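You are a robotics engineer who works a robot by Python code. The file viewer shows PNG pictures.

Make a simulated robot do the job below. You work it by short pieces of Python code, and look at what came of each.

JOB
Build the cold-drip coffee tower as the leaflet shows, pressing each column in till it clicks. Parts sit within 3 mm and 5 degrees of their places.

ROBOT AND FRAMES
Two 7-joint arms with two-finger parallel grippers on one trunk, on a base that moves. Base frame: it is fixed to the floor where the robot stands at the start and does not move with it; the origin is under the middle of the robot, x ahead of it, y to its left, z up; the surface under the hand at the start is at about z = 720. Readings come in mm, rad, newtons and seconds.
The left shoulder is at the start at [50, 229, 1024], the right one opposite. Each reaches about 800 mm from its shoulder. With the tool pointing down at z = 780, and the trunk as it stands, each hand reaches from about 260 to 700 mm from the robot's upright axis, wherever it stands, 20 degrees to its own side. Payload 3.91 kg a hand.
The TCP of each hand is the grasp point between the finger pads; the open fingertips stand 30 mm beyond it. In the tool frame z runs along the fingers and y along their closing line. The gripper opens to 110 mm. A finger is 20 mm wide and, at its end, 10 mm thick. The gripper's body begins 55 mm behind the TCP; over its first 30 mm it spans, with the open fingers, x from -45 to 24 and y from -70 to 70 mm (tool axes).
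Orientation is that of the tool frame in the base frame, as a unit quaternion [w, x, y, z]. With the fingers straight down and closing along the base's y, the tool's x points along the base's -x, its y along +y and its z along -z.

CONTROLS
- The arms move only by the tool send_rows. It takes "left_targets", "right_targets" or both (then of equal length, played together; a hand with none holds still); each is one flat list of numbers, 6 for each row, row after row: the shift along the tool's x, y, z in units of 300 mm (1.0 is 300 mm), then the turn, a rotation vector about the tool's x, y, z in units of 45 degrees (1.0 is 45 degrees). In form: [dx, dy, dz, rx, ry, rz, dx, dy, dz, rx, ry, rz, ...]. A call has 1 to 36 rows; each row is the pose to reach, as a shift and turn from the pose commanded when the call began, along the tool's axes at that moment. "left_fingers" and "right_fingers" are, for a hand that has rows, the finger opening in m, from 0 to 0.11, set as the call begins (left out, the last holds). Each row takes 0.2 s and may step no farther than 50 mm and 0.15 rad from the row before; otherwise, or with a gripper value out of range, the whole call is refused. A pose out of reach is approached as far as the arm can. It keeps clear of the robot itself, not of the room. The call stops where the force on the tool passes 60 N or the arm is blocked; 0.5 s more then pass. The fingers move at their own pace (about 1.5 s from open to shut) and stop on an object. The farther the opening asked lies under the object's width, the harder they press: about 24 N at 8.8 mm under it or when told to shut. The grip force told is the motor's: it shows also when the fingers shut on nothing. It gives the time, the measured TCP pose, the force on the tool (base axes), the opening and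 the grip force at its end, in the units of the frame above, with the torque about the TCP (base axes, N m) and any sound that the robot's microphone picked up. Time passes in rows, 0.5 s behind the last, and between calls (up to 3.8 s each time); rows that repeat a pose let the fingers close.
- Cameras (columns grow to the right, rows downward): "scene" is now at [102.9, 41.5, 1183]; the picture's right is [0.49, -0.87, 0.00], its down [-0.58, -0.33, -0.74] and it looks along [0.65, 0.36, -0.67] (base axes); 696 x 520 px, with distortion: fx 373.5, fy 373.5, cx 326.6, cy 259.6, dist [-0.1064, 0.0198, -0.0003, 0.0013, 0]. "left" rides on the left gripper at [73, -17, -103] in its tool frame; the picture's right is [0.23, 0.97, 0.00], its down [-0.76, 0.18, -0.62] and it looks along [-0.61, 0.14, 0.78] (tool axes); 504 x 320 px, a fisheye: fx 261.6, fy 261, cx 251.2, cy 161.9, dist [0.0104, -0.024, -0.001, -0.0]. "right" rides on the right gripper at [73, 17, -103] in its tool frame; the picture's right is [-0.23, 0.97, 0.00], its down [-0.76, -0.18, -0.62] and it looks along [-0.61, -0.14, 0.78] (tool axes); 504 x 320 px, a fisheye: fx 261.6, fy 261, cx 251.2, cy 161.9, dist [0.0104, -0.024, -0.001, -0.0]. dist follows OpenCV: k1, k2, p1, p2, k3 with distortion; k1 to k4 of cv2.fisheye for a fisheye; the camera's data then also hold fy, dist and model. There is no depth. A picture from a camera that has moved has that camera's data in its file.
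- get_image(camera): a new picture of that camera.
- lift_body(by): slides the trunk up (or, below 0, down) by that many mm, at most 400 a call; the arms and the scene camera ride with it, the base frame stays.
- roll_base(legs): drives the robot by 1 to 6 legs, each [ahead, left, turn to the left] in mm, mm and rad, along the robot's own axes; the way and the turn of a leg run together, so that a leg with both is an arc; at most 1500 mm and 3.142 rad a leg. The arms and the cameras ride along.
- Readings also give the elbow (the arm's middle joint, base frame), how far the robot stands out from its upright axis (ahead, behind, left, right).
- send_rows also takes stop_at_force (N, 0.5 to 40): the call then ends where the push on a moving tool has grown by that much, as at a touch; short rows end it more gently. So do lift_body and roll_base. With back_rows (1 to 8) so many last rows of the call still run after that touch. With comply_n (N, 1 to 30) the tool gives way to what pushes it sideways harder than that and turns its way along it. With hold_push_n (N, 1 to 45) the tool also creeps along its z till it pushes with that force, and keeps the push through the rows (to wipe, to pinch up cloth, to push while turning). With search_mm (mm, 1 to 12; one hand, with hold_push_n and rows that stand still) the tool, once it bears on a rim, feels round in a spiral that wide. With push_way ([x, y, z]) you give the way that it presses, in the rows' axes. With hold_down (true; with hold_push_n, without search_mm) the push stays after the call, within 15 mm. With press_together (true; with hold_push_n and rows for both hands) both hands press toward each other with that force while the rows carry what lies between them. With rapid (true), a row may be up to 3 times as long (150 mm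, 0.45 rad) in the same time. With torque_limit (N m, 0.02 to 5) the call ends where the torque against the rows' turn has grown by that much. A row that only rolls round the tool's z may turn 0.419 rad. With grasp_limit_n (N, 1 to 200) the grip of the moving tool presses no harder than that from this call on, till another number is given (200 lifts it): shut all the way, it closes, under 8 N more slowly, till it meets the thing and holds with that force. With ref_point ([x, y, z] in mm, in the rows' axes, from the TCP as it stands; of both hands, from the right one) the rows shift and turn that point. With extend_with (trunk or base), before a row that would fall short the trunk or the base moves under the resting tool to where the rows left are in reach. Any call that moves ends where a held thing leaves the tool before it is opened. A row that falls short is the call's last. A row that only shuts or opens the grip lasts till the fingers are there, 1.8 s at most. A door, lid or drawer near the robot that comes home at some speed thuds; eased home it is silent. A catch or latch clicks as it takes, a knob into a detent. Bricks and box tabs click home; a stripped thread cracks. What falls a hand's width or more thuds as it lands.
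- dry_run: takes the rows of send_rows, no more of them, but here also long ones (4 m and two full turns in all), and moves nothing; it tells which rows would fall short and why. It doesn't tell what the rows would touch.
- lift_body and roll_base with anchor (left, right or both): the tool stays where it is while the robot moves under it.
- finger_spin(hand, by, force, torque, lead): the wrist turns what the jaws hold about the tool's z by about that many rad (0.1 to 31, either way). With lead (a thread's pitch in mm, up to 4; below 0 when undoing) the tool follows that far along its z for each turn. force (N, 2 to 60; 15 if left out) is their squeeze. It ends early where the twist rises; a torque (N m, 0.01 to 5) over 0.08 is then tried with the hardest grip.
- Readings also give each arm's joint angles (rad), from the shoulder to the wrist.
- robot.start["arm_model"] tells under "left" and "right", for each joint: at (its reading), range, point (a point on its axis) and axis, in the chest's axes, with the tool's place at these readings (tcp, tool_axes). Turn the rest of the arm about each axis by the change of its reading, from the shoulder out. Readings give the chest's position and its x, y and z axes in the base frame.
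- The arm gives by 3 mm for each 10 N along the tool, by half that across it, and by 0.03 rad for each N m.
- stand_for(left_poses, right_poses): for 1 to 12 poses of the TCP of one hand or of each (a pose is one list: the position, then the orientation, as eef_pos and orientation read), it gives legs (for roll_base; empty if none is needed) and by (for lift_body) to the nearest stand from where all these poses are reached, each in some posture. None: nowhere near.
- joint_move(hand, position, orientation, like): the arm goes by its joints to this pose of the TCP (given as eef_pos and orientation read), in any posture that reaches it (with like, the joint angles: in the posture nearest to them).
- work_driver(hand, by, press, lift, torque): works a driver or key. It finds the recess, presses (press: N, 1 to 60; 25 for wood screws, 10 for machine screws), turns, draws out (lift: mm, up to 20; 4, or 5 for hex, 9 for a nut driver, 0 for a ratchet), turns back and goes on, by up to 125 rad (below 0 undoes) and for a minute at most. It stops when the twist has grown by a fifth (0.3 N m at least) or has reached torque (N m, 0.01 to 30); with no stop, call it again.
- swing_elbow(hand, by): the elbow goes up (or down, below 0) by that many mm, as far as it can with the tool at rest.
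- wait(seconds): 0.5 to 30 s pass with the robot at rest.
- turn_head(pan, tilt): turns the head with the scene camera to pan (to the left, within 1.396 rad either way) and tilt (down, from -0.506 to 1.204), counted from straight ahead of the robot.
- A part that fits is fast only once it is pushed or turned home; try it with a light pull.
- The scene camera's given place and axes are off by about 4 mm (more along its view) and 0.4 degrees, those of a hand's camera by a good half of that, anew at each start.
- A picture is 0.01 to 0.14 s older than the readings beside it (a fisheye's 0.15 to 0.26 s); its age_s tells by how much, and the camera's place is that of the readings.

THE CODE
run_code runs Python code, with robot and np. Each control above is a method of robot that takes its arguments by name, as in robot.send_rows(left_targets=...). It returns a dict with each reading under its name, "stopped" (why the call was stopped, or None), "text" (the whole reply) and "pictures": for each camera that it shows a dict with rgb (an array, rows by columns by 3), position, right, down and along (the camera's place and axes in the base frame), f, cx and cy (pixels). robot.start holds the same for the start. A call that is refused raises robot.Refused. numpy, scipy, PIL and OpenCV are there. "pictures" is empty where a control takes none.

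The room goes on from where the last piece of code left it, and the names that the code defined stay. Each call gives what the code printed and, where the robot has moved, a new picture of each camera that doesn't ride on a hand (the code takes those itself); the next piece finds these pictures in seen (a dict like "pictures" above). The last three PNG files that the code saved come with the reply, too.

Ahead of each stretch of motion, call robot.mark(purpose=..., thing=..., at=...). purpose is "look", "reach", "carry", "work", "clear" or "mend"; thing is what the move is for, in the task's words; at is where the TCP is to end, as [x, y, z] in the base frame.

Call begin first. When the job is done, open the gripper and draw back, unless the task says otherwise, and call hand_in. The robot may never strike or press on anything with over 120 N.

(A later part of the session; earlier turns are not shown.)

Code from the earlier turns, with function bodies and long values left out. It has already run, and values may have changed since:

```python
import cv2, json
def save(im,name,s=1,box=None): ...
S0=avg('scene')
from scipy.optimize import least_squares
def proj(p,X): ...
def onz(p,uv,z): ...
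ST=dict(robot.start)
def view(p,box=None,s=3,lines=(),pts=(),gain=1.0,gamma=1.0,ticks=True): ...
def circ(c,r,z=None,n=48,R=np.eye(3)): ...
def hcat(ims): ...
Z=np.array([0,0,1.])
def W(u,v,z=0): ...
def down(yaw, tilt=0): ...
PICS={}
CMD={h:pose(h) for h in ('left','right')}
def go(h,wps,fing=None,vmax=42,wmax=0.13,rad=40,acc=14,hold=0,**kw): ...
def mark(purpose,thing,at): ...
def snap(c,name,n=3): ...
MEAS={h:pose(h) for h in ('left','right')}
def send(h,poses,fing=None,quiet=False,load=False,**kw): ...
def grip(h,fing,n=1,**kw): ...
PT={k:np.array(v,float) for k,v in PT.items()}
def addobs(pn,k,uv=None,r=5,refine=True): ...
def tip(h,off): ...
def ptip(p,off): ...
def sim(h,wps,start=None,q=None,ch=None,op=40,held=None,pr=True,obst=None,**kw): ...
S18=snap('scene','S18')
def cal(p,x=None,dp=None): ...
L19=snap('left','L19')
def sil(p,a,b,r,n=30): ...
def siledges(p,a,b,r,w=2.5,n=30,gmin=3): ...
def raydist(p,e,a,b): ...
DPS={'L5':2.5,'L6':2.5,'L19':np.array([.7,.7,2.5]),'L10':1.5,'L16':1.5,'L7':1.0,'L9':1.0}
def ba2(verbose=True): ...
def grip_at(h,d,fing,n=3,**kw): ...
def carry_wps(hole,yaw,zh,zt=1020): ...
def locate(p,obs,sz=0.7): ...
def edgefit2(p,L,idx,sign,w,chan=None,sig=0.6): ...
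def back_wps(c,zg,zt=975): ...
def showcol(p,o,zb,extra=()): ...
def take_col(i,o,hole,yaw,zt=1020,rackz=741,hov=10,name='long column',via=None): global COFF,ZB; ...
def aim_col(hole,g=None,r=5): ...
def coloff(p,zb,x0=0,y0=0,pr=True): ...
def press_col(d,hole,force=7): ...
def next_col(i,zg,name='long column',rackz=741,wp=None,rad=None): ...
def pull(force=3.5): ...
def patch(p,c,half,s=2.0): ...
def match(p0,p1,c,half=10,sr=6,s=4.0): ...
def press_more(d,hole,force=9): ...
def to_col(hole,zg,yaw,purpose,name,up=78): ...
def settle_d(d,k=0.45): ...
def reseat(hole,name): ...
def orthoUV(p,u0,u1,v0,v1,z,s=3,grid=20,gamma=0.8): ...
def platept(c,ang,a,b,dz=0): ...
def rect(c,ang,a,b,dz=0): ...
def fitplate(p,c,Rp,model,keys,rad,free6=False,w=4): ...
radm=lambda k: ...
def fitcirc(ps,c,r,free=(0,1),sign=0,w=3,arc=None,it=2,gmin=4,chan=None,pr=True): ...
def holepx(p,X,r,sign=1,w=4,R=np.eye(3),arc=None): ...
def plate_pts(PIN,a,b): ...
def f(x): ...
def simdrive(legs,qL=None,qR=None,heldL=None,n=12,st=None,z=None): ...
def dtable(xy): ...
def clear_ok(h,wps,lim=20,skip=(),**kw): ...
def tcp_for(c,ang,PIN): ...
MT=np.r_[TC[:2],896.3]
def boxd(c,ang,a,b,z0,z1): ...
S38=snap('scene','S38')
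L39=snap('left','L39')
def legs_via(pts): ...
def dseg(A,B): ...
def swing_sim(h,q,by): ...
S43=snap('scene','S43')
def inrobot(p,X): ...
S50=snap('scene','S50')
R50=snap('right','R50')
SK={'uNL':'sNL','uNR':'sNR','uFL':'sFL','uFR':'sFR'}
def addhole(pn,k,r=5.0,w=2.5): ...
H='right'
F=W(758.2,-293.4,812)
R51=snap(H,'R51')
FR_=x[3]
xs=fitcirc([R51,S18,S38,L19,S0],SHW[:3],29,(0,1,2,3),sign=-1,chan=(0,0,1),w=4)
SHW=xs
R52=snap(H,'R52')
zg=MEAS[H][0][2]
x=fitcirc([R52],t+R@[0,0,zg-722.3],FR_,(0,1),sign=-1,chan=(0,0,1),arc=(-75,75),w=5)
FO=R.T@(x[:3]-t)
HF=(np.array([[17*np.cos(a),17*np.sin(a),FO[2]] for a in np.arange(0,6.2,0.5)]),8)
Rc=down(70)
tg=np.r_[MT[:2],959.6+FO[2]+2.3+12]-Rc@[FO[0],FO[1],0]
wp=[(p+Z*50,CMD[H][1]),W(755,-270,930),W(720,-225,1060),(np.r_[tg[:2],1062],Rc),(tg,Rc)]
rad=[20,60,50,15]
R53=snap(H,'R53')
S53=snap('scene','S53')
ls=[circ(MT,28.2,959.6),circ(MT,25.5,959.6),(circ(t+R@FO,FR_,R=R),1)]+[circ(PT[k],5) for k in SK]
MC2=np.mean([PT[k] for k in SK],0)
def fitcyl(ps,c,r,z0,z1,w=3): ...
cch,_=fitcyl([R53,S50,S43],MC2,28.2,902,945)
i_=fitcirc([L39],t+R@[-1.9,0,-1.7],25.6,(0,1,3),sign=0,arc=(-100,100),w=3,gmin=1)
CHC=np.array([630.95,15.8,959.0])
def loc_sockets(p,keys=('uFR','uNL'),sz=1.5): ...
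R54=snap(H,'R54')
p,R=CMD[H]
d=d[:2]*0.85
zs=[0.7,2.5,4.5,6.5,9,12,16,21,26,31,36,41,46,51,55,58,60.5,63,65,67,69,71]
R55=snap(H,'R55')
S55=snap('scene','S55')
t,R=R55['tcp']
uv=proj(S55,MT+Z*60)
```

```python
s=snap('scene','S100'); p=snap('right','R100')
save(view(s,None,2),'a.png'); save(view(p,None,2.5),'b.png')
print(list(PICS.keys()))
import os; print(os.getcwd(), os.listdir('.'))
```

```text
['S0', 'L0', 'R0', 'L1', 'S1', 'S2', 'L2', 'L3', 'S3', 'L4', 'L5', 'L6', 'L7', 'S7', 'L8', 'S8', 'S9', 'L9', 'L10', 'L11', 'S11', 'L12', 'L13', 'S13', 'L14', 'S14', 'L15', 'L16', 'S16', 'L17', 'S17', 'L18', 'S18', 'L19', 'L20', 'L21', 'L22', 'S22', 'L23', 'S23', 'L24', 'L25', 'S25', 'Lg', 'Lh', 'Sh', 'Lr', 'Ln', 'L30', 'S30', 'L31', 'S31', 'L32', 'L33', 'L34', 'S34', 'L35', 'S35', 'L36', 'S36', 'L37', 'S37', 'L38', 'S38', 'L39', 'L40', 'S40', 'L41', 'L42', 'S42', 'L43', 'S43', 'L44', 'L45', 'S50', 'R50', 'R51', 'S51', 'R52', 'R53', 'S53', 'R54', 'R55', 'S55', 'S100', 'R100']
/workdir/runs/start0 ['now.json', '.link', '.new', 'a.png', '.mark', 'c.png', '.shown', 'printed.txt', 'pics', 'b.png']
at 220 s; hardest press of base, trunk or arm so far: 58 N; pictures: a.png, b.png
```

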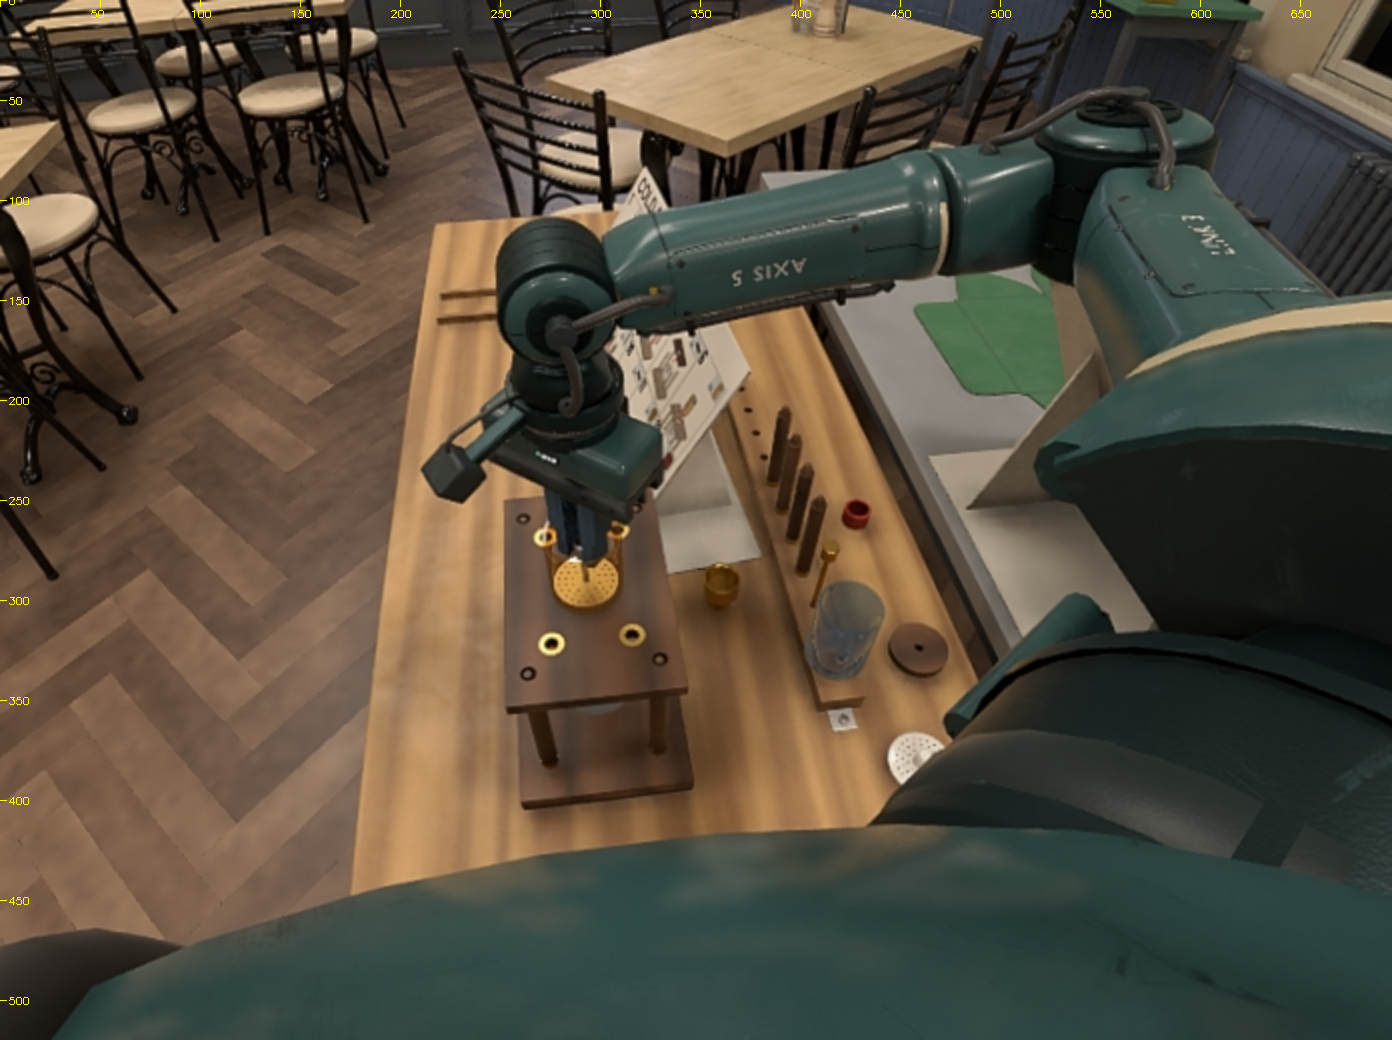

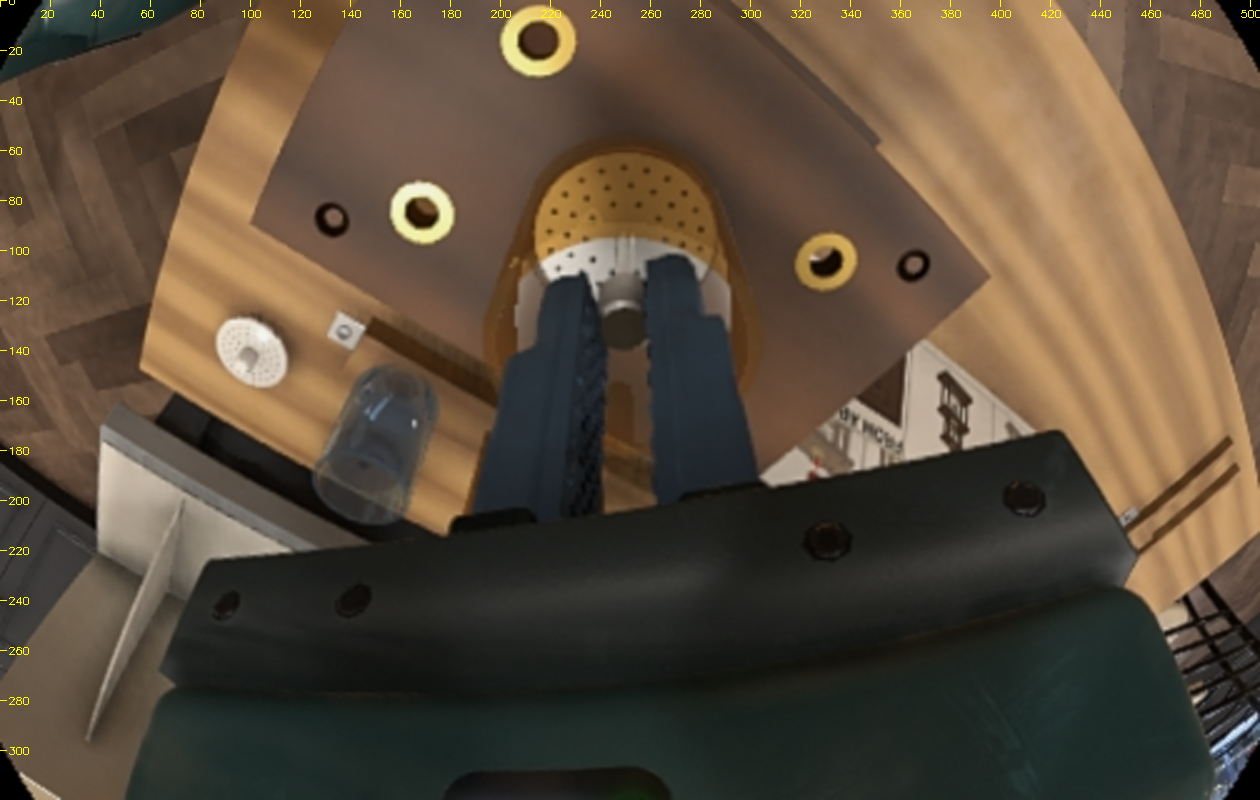

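```python
def leafpx(p):
    X=np.array([W(754,-49,983),W(716,370,983),W(640,360,730),W(660,-60,730)])
    uv=proj(p,X); return uv
for k in PICS:
    try:
        uv=leafpx(PICS[k]); 
        if (uv>-50).all() and (uv[:,0]<740).all() and (uv[:,1]<560).all():
            print(k, round(cv2.contourArea(uv.astype(np.float32))))
    except Exception as e: pass
```

```text
S0 35191
L0 29144
R0 19653
S1 35103
S2 35103
S3 35093
L5 39811
L6 49030
L18 13718
L31 2732
S31 27748
L32 14174
L34 13449
S34 27733
S50 7937
R50 8483
R51 1635
S51 7949
R52 1206
R53 17789
S53 7920
R54 18261
R55 21577
S55 7926
S100 7926
R100 21577
at 220 s; hardest press of base, trunk or arm so far: 58 N; pictures: none, as the robot has not moved
```

```python
for k,nm in (('S1','a.png'),('L6','b.png'),('S31','c.png')):
    uv=leafpx(PICS[k]); b=(uv[:,0].min()-15,uv[:,1].min()-15,uv[:,0].max()+15,uv[:,1].max()+15)
    save(view(PICS[k],b,5),nm)
```

```text
at 220 s; hardest press of base, trunk or arm so far: 58 N; pictures: a.png, b.png, c.png
```

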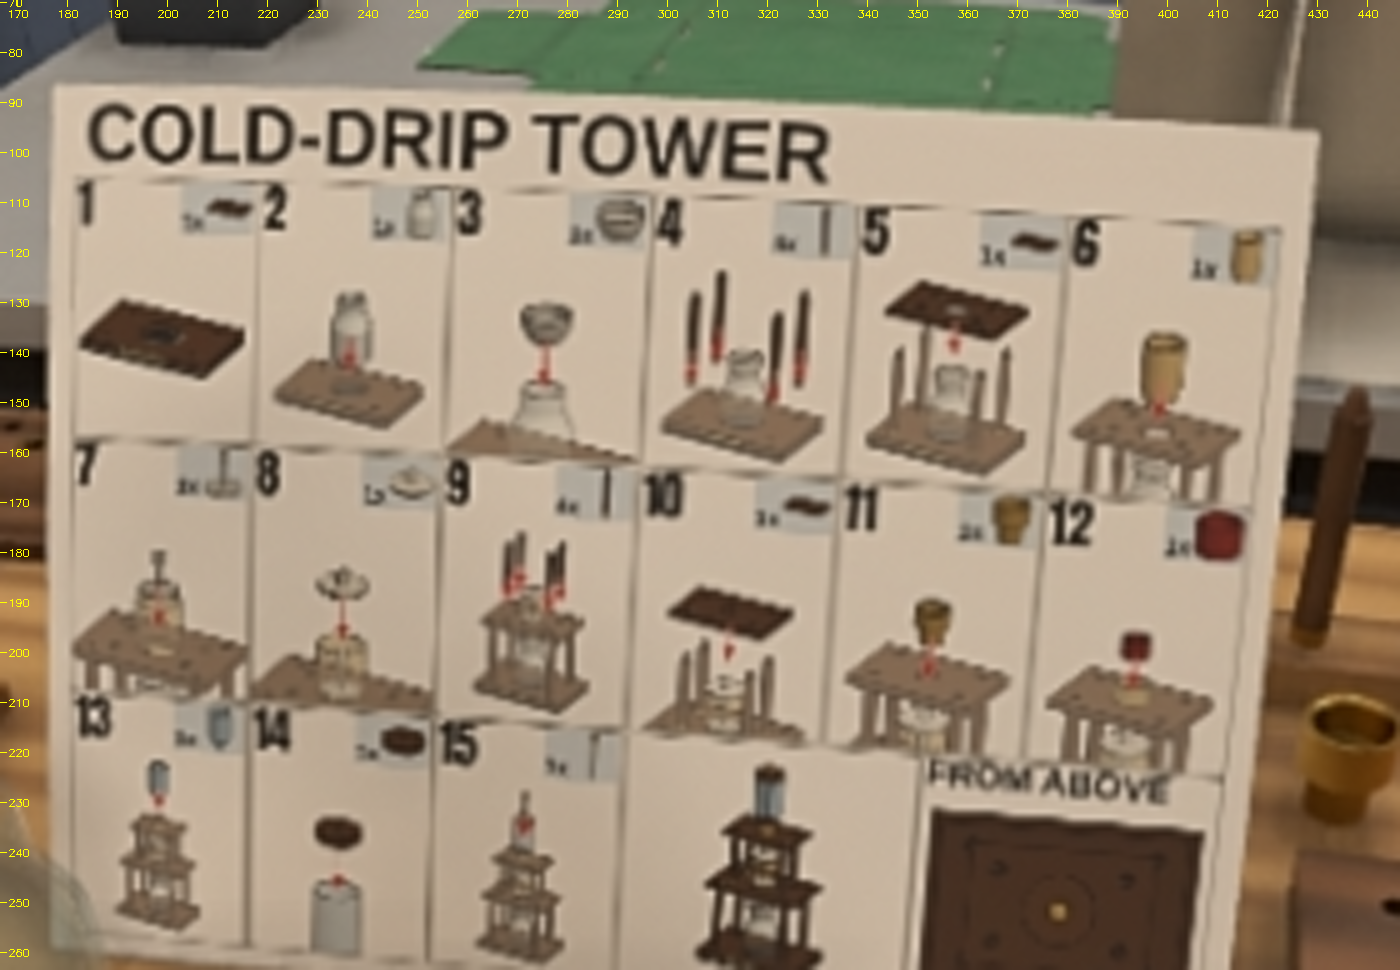

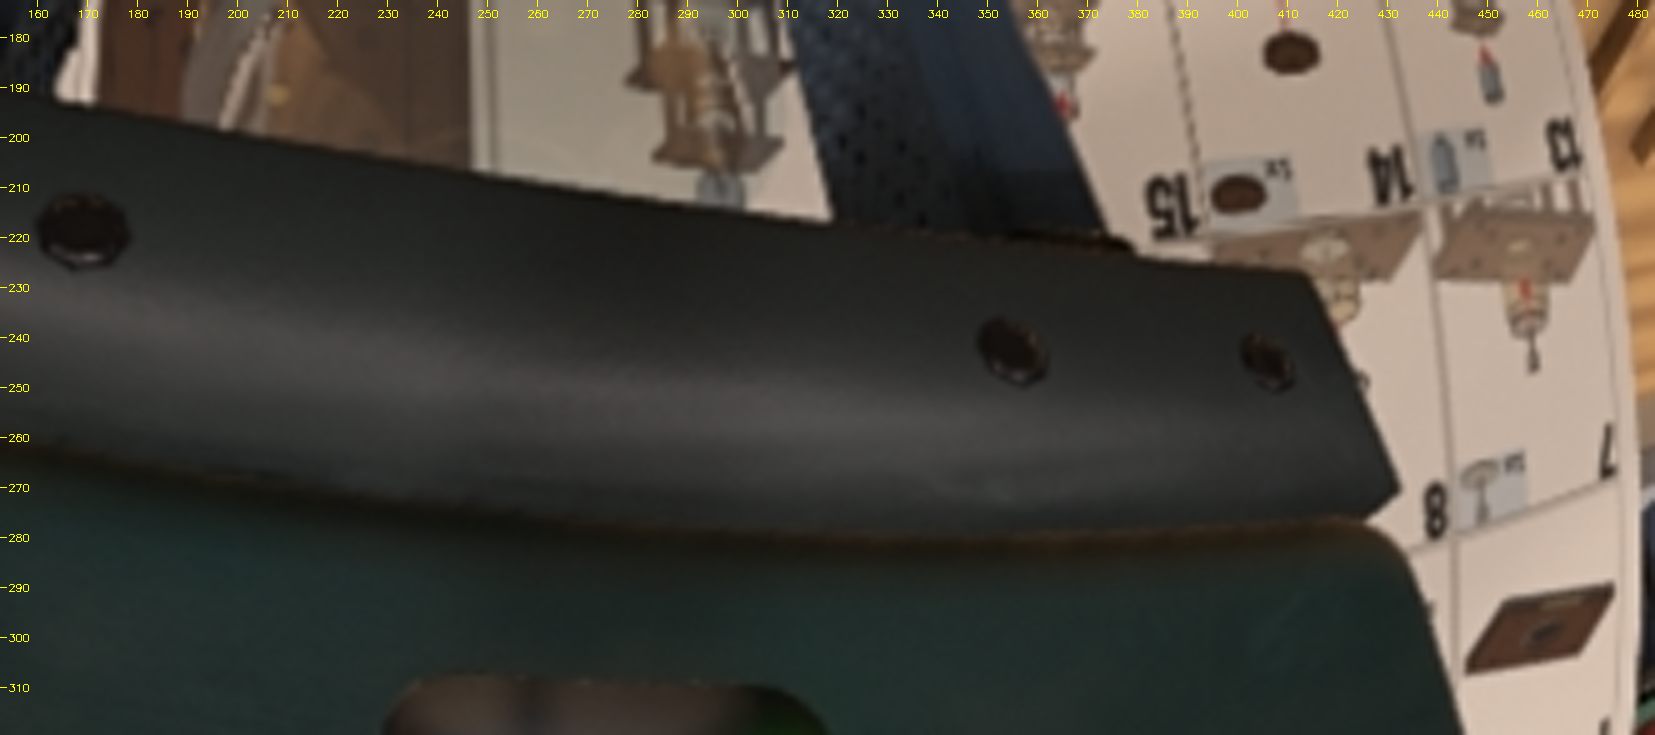

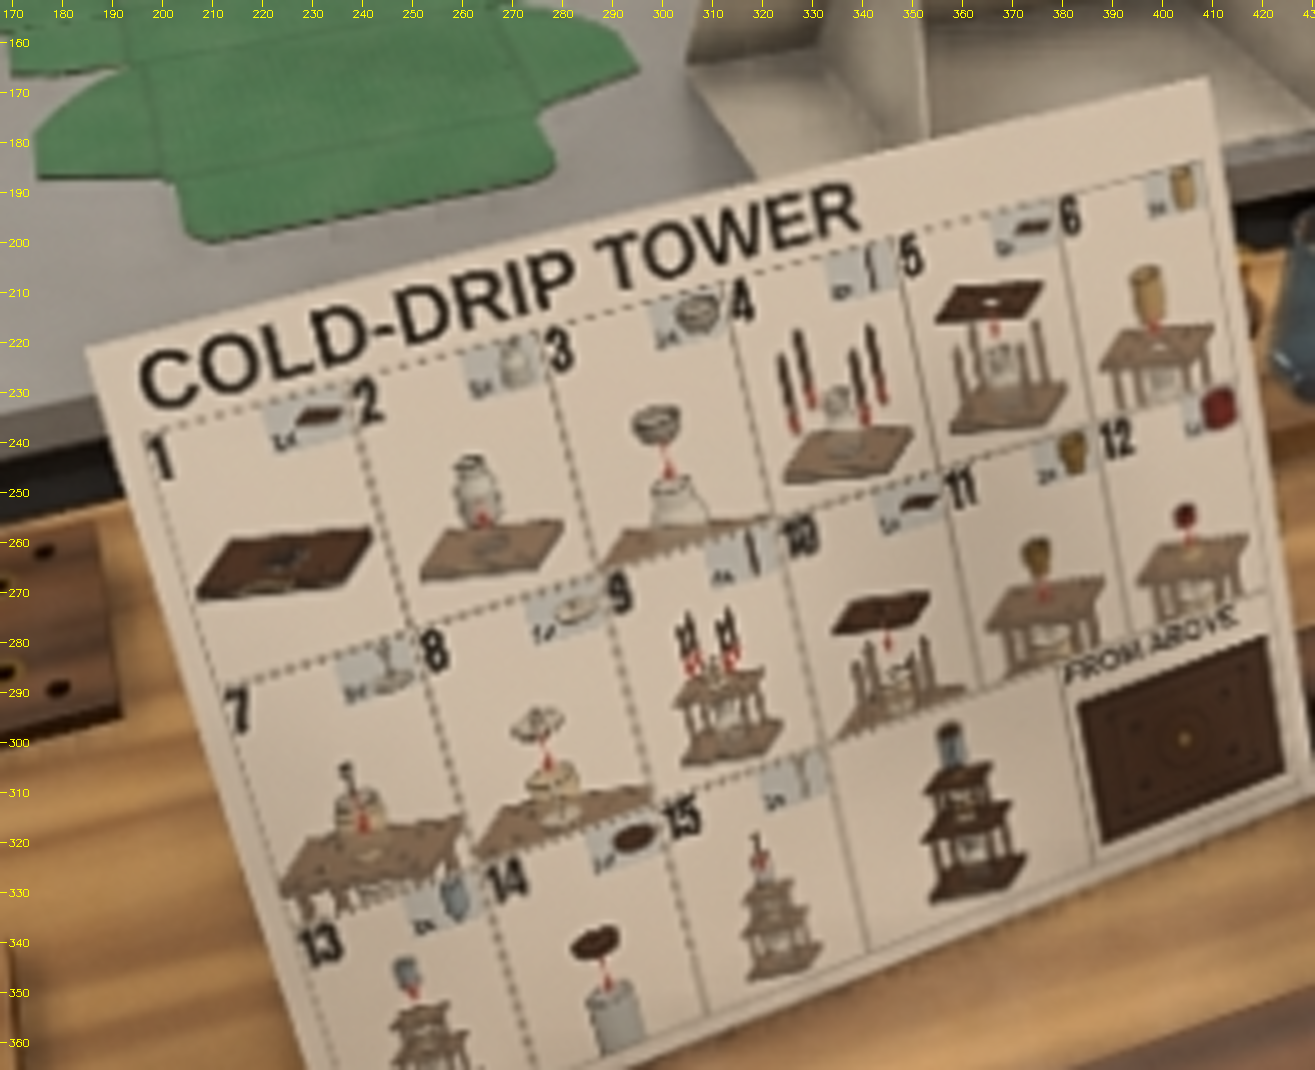

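```python
H='right'
p0,R0=CMD[H]
wp=[(p0+Z*42,R0),np.r_[p0[:2],1045],np.array([862.9,43.3,1000]),(np.r_[SHW[:2],880],down(19)),(np.r_[SHW[:2],788],down(19))]
rads=[0,30,90,50]
print(clear_ok(H,wp,15,skip=('chamber',),op=18,rad=rads))
sim(H,wp+[np.r_[SHW[:2],763]],op=18,rad=rads+[0])
```

```text
dry 16 every row is in reach
   clearance [('fing-table', (35, 15)), ('body-reserv', (36, 14)), ('fing-tower1', (46, 0)), ('fore1-board2', (53, 15))] joint margin [1.39 0.57 0.12 0.08 0.47 0.44 2.14]
True
17 rows; q [ 1.31  1.55 -2.53  2.06 -2.49  0.6  -0.  ] margin [1.39 0.57 0.04 0.08 0.38 0.44 2.14] err 0.0 elbow [1040. -315. 1210.] 
     {'body-reserv': (36, 16), 'fing-chamber': (-19, 0), 'fing-table': (10, 16)}
at 220 s; hardest press of base, trunk or arm so far: 58 N; pictures: scene
```

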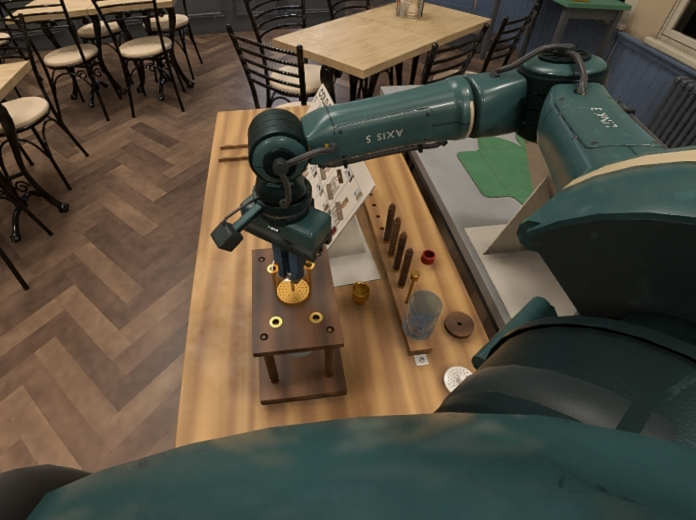

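```python
mark('clear','filter',p0+Z*75)
r=grip(H,17.5)
p=snap('right','R101')
print(ST['right_opening'])
assert ST['right_opening']>15
mark('reach','shower disc',np.r_[SHW[:2],763])
r=go(H,wp,rad=rads,hold=1)
p=snap('right','R102'); s=snap('scene','S102')
save(view(p,(170,20,330,160),6,[circ(SHW[:3],29.2)],gamma=0.9),'a.png')
uv=proj(s,CHC); save(view(s,(uv[0]-50,uv[1]-40,uv[0]+50,uv[1]+70),8,[],gamma=0.8),'b.png')
```

```text
clock: 220.1 | force: [0.6, 0.1, 0.2] | mean force: [0.26, 0.07, 0.24] | torque: [0.02, -0.01, -0.03] | opening: 17.6 | finger_force: 0.0 | joint angles: [1.445, 0.988, -1.669, 2.03, -1.73, 1.426, -0.857] | elbow [ 897. -202. 1203.] | chest z 1230.2
   TCP [629.49  16.71 967.7 ] uvz [ 600.64 -189.14  967.7 ] lean [0.04 0.42] yaw 70.1 meas-cmd [-0.05  0.01 -0.05] [0.01 0.   0.01]
17.6
clock: 224.0 | force: [-1.2, -0.2, -0.4] | torque: [0.02, 0.03, 0.0] | opening: 17.6 | finger_force: 0.0 | joint angles: [1.08, 1.649, -2.236, 2.135, -2.41, 0.653, -0.126] | elbow [1052. -335. 1224.] | chest z 1230.6
   TCP [934.73   0.25 787.01] uvz [ 883.88 -304.08  787.01] lean [-0.2  -0.15] yaw 19.3 meas-cmd [ 0.22 -1.04 -0.99] [-0.15  0.2   0.29]
at 224 s; hardest press of base, trunk or arm so far: 58 N; pictures: scene, a.png, b.png
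```

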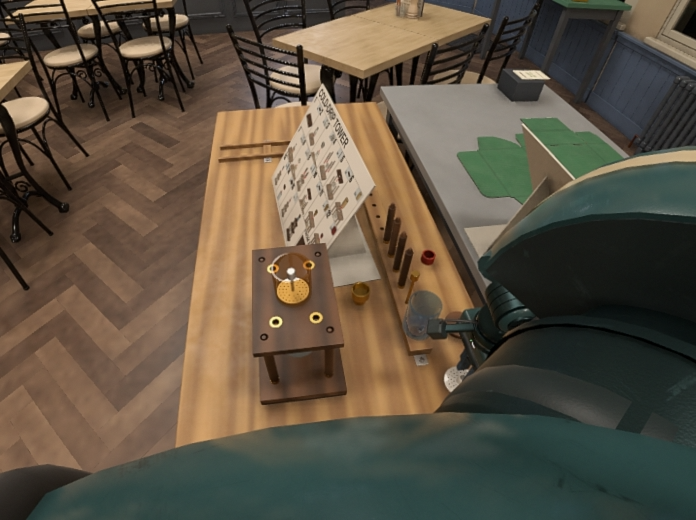

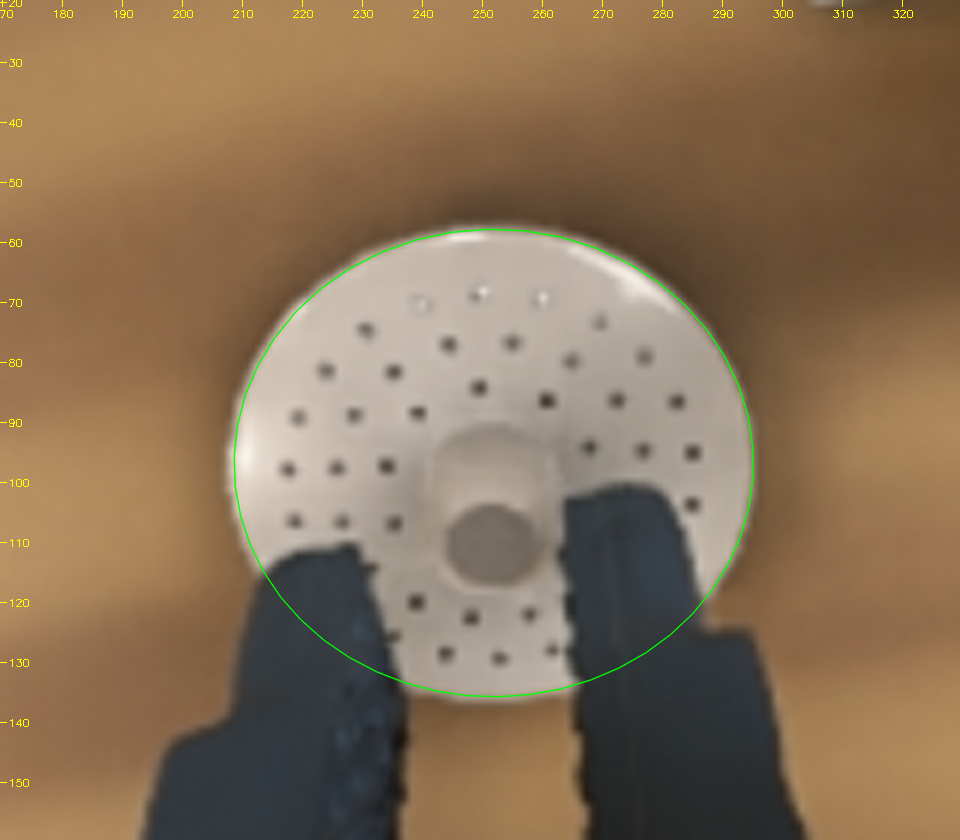

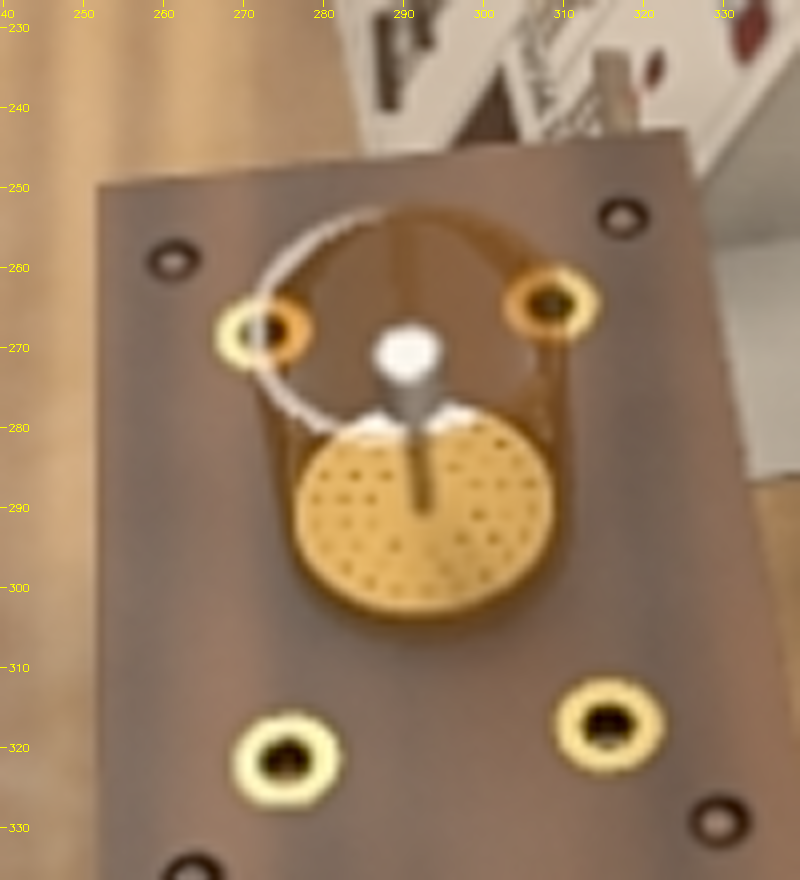

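```python
x=fitcirc([p],SHW[:3],29.4,(0,1,3),sign=-1,arc=[(-95,100),(165,195)],w=3,it=3)
for zz in (726,728,730):
    xx=fitcirc([p],np.r_[SHW[:2],zz],29.4,(0,1,3),sign=-1,arc=[(-95,100),(165,195)],w=3,it=3)
x2=fitcirc([p,PICS['R100']],SHW[:3],29.4,(0,1,2,3),sign=-1,w=2,it=3)
for z in (738,740,742,744,746): print(z,onz(p,(251.5,110.3),z))
k=fitcirc([p],np.r_[x[:2],742],5.2,(0,1,3),sign=1,w=3)
save(view(p,(200,45,300,145),9,[circ(x[:3],x[3]),circ(np.r_[x[:2],729.5],7),circ(np.r_[x[:2],742],7),(circ(ptip(p,[0,0,45]),1),1)]),'a.png')
```

```text
circle [934.78   1.03 728.83  29.54] uv [ 884.19 -303.36] n 45 med res 0.11
circle [936.09   1.17 726.    30.06] uv [ 885.47 -303.65] n 45 med res 0.11
circle [935.16   1.07 728.    29.69] uv [ 884.56 -303.45] n 45 med res 0.1
circle [934.24   0.97 730.    29.33] uv [ 883.66 -303.24] n 45 med res 0.1
circle [934.5    1.01 729.54  29.45] uv [ 883.91 -303.29] n 129 med res 0.1
738 [938.15   1.5  738.  ]
740 [937.13   1.39 740.  ]
742 [936.1    1.28 742.  ]
744 [935.08   1.17 744.  ]
746 [934.06   1.06 746.  ]
circle [936.34   1.53 742.     5.07] uv [ 885.82 -303.4 ] n 72 med res 0.15
at 224 s; hardest press of base, trunk or arm so far: 58 N; pictures: a.png
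```

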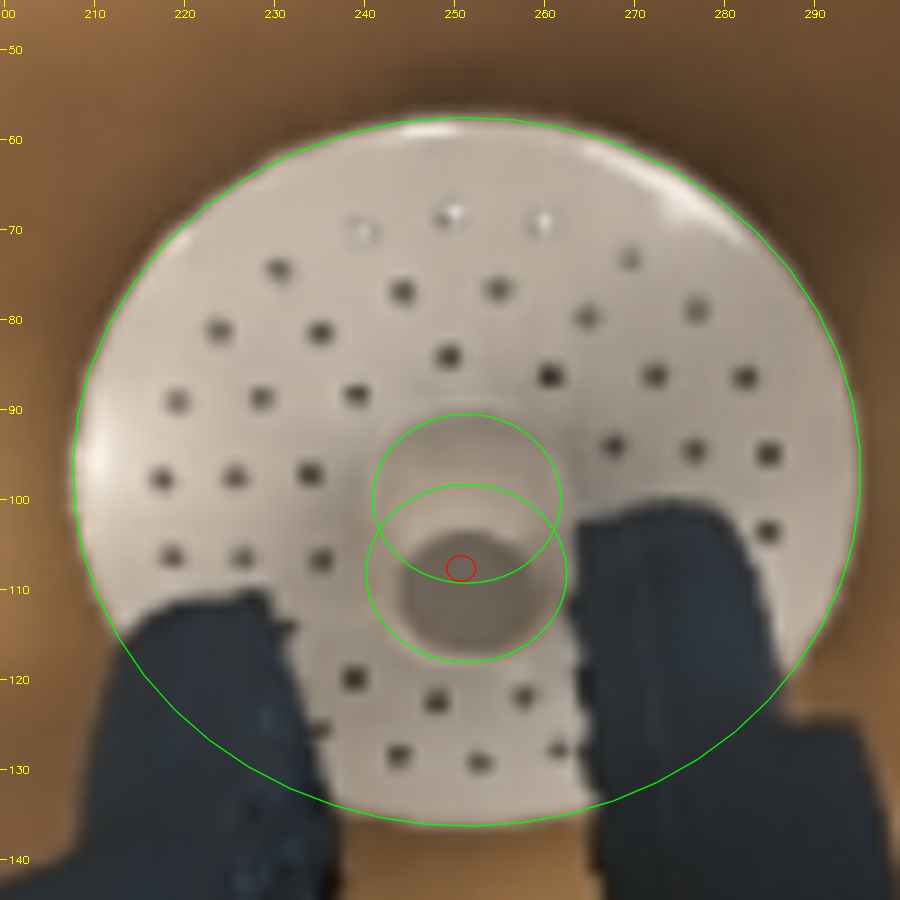

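```python
d=np.array([934.6,1.0])-ptip(p,[0,0,48])[:2]; print(d)
pc,Rc=CMD[H]
r=go(H,[np.r_[pc[:2]+d,pc[2]-5],np.r_[pc[:2]+d,pc[2]-(MEAS[H][0][2]-764.0)]],fing=27,vmax=8,acc=5,rad=3,hold=1)
p=snap('right','R103'); x=fitcirc([p],[934.6,1,729.5],29.45,(0,1,2),sign=-1,arc=[(-85,85)],w=3,it=3)
print('tool offset',p['tcp'][1].T@(x[:3]-p['tcp'][0]))
save(view(p,(180,40,320,170),6,[circ(x[:3],x[3]),circ(np.r_[x[:2],742],7)]),'a.png')
```

```text
[0.41 0.42]
clock: 225.3 | force: [-0.9, 0.9, -0.4] | torque: [0.0, 0.0, 0.0] | opening: 26.9 | finger_force: 0.1 | joint angles: [1.047, 1.557, -2.267, 2.059, -2.484, 0.593, -0.014] | elbow [1039. -316. 1211.] | chest z 1230.6
   TCP [933.86   0.36 763.17] uvz [ 883.1  -303.7   763.17] lean [-0.33 -0.27] yaw 19.3 meas-cmd [-1.17 -0.84 -1.33] [-0.2   0.23  0.17]
circle [933.1    0.58 726.97  29.45] uv [ 882.46 -303.24] n 34 med res 0.12
tool offset [-0.41  0.32 35.17]
at 225 s; hardest press of base, trunk or arm so far: 58 N; pictures: scene, a.png
```

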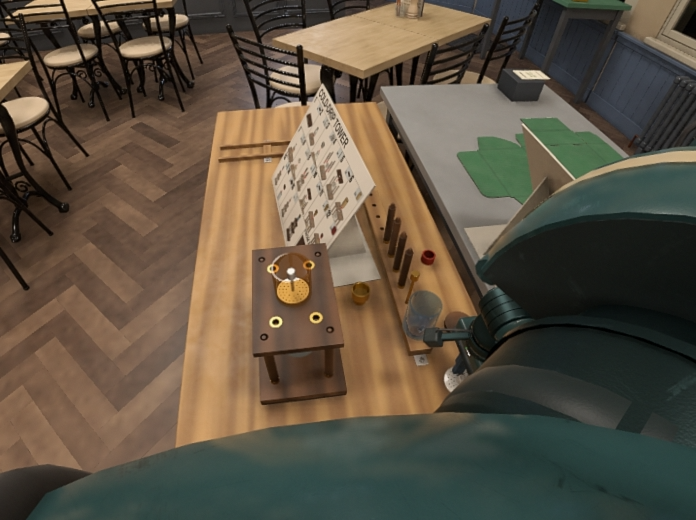

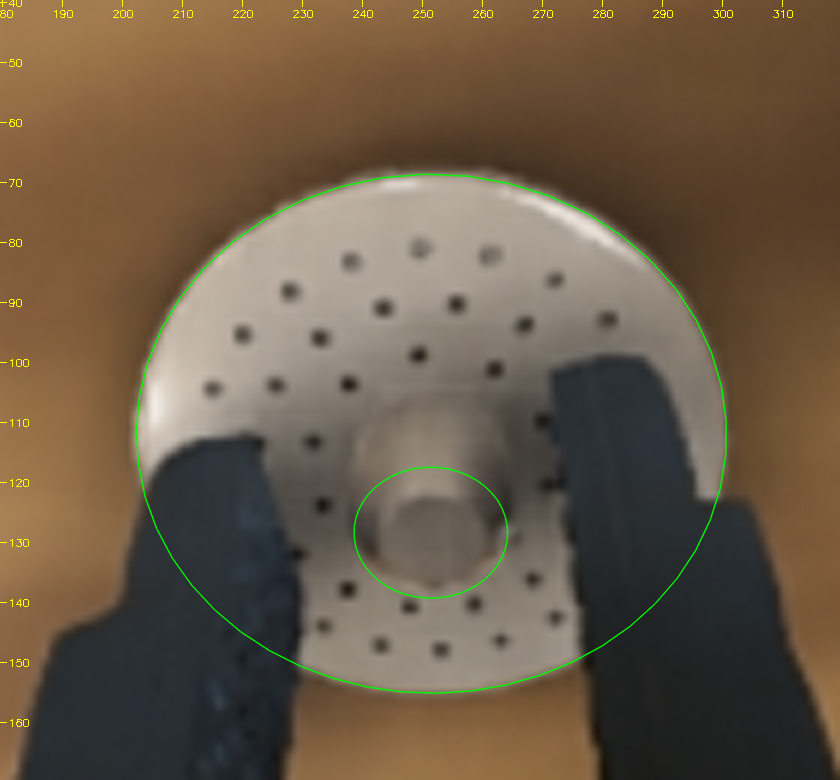

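```python
r=grip(H,0,n=2)
g=snap('right','R104'); assert 11<ST['right_opening']<15.5
x=fitcirc([g],x[:3],29.45,(0,1,2),sign=-1,arc=[(-85,85),(170,200)],w=3,it=3)
SOFF=g['tcp'][1].T@(x[:3]-g['tcp'][0]); print('SOFF',SOFF); ZS=MEAS[H][0][2]-720; print(ZS)
pc,Rc=CMD[H]
wp=[(pc+Z*110,Rc),np.array([831.3,43,1045]),(np.r_[CHC[:2],1050],down(-45)),(np.r_[CHC[:2],959+ZS+10],down(-45))]
rads=[50,90,28]
HS=([[29*np.cos(a),29*np.sin(a),38] for a in np.linspace(0,6.28,12)],5)
ok=clear_ok(H,wp,8,skip=('held-table','fing-table'),op=14,held=HS,rad=rads); assert ok
mark('carry','shower disc',np.r_[CHC[:2],959+ZS-6])
r=go(H,wp,rad=rads,hold=1)
p=snap('right','R105'); s=snap('scene','S105')
ls=[circ(CHC,28.2)]+[(circ(PT[k],5),2) for k in ('uNL','uNR','uFL','uFR')]
save(view(p,(120,0,380,200),4,ls+[(circ(ptip(p,SOFF),29.45),1)]),'a.png')
uv=proj(s,CHC); save(view(s,(uv[0]-50,uv[1]-40,uv[0]+50,uv[1]+70),8,ls+[(circ(ptip(p,SOFF),29.45),1)],gamma=0.8),'b.png')
```

```text
clock: 226.3 | force: [-0.5, 0.6, 1.0] | mean force: [-0.18, 0.21, 0.89] | torque: [0.0, 0.03, -0.06] | opening: 14.0 | finger_force: 24.2 | joint angles: [1.047, 1.562, -2.265, 2.063, -2.482, 0.597, -0.014] | elbow [1041. -316. 1208.] | chest z 1230.6
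   TCP [934.24   0.36 763.55] uvz [ 883.46 -303.82  763.55] lean [-0.21 -0.17] yaw 19.0 meas-cmd [-0.4  -0.55 -0.5 ] [-0.03  0.03 -0.17]
circle [934.54  -0.03 728.98  29.45] uv [ 883.62 -304.29] n 39 med res 0.11
SOFF [-0.51 -0.65 34.63]
43.552985970686905
dry 16 every row is in reach
   clearance [('held-chamber', (9, 15)), ('fing-chamber', (19, 15)), ('body-reserv', (36, 0)), ('held-reserv', (47, 4))] joint margin [1.49 0.6  0.31 0.06 0.41 0.37 1.86]
clock: 229.9 | force: [-0.7, -0.4, 0.1] | torque: [-0.01, 0.01, -0.02] | opening: 14.0 | finger_force: 23.5 | joint angles: [1.33, 1.0, -1.374, 2.056, -1.682, 1.623, 1.14] | elbow [ 902. -201. 1191.] | chest z 1229.5
   TCP [ 629.53   15.69 1012.93] uvz [ 600.34 -190.12 1012.93] lean [-0.01 -0.24] yaw -45.4 meas-cmd [-1.42 -0.11  0.38] [-0.24  0.01 -0.37]
at 230 s; hardest press of base, trunk or arm so far: 58 N; pictures: scene, a.png, b.png
```

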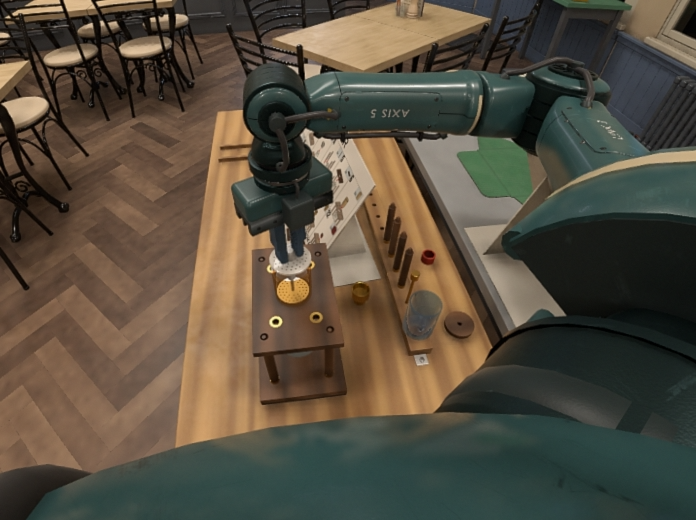

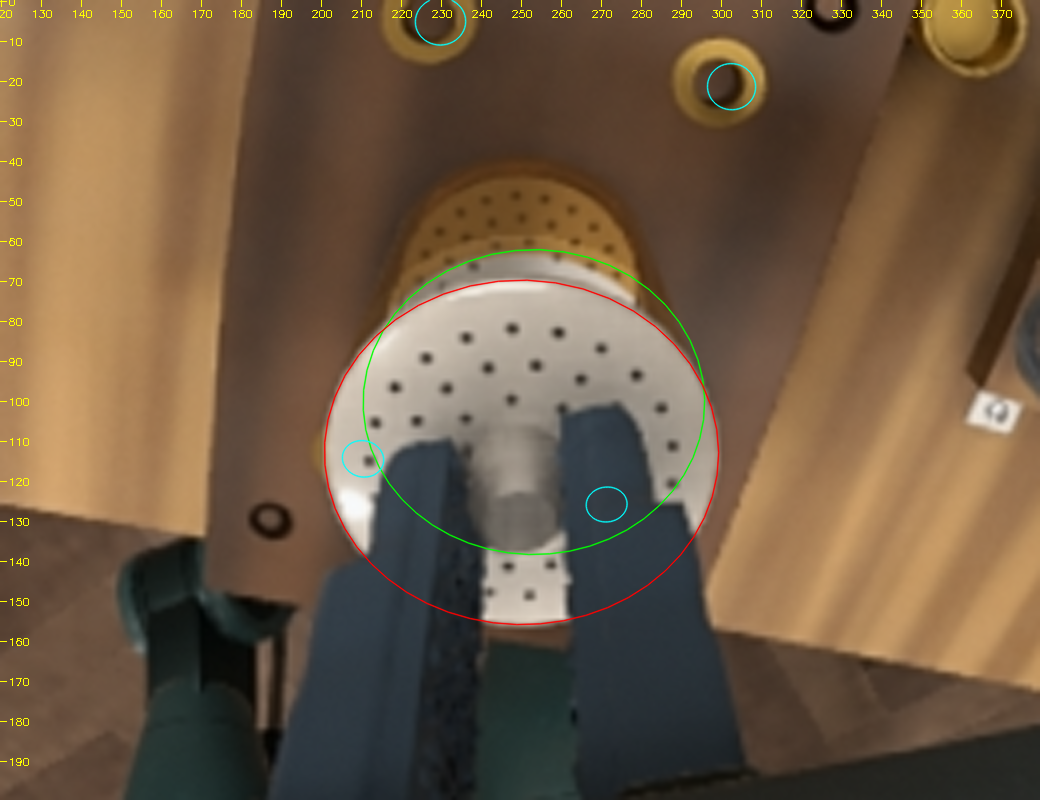

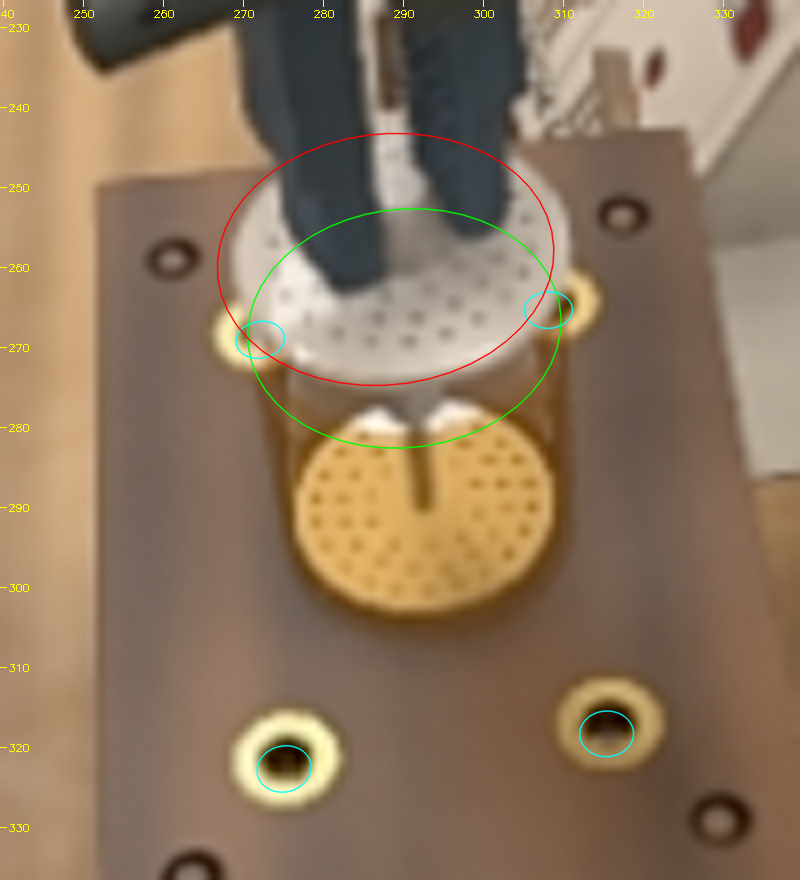

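```python
s2=PICS['S102']
print('scene sockets'); 
obs=[(PT[k],holepx(s2,PT[k],10.0,sign=-1,w=3)[0]) for k in ('uNR','uFR')]
dp=locate(s2,obs,sz=0.7); cal(s,None,dp)
rim=fitcirc([s2],CHC,28.2,(0,1,3),sign=0,w=2,it=3)
fl=fitcirc([s2],np.r_[CHC[:2],902],25,(0,1,3),sign=-1,w=2.5,it=3)
dsc=fitcirc([s],ptip(p,SOFF)+[2,1,0],29.45,(0,1,3),sign=-1,arc=[(-120,-55),(55,125)],w=2.5,it=3)
print('hand')
a=holepx(p,PT['uFR']+[-2,-1,0],10.0,sign=-1,w=4); print(a)
b=holepx(p,PT['uNR']+[-2,-1,0],a[1],sign=-1,w=4,arc=(70,250)); print(b)
dp2=locate(p,[(PT['uFR'],a[0]),(PT['uNR'],b[0])],sz=1.0)
fl2=fitcirc([p],fl[:3],fl[3],(0,1),sign=-1,arc=(-80,80),w=2.5,it=3)
print('disc (hand)',ptip(p,SOFF))
ls=[circ(rim[:3],rim[3]),circ(rim[:3],25.9),(circ(fl[:3],fl[3]),3)]+[(circ(PT[k],10),2) for k in ('uNL','uNR','uFL','uFR')]
save(hcat([view(p,(190,0,320,130),6,ls+[(circ(ptip(p,SOFF),29.45),1)]),view(p,(190,0,320,130),6,[],gamma=0.8)]),'a.png')
save(hcat([view(q,(260,235,325,330),9,ls+[(circ(ptip(p,SOFF),29.45),1)],gamma=0.8) for q in (s,s2)]),'b.png')
```

```text
scene sockets
locate dp [ 0.04 -2.17 -0.19] res [ 0.06 -0.02 -0.06  0.03]
circle [632.69  15.71 959.    26.99] uv [ 603.34 -191.13] n 62 med res 0.27
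circle [630.33  15.76 902.    25.22] uv [ 601.12 -190.32] n 70 med res 0.09
circle [631.87  14.11 978.34  29.54] uv [ 602.04 -192.37] n 26 med res 0.09
hand
(array([268.89, 125.48]), np.float64(10.0))
(array([210.57, 113.9 ]), np.float64(10.0))
locate dp [-0.92  4.01  7.33] res [ 0.35 -0.25 -0.32  0.29]
circle [632.32  15.49 902.    25.22] uv [ 602.91 -191.21] n 17 med res 0.51
disc (hand) [628.22  19.02 985.67]
at 230 s; hardest press of base, trunk or arm so far: 58 N; pictures: a.png, b.png
```

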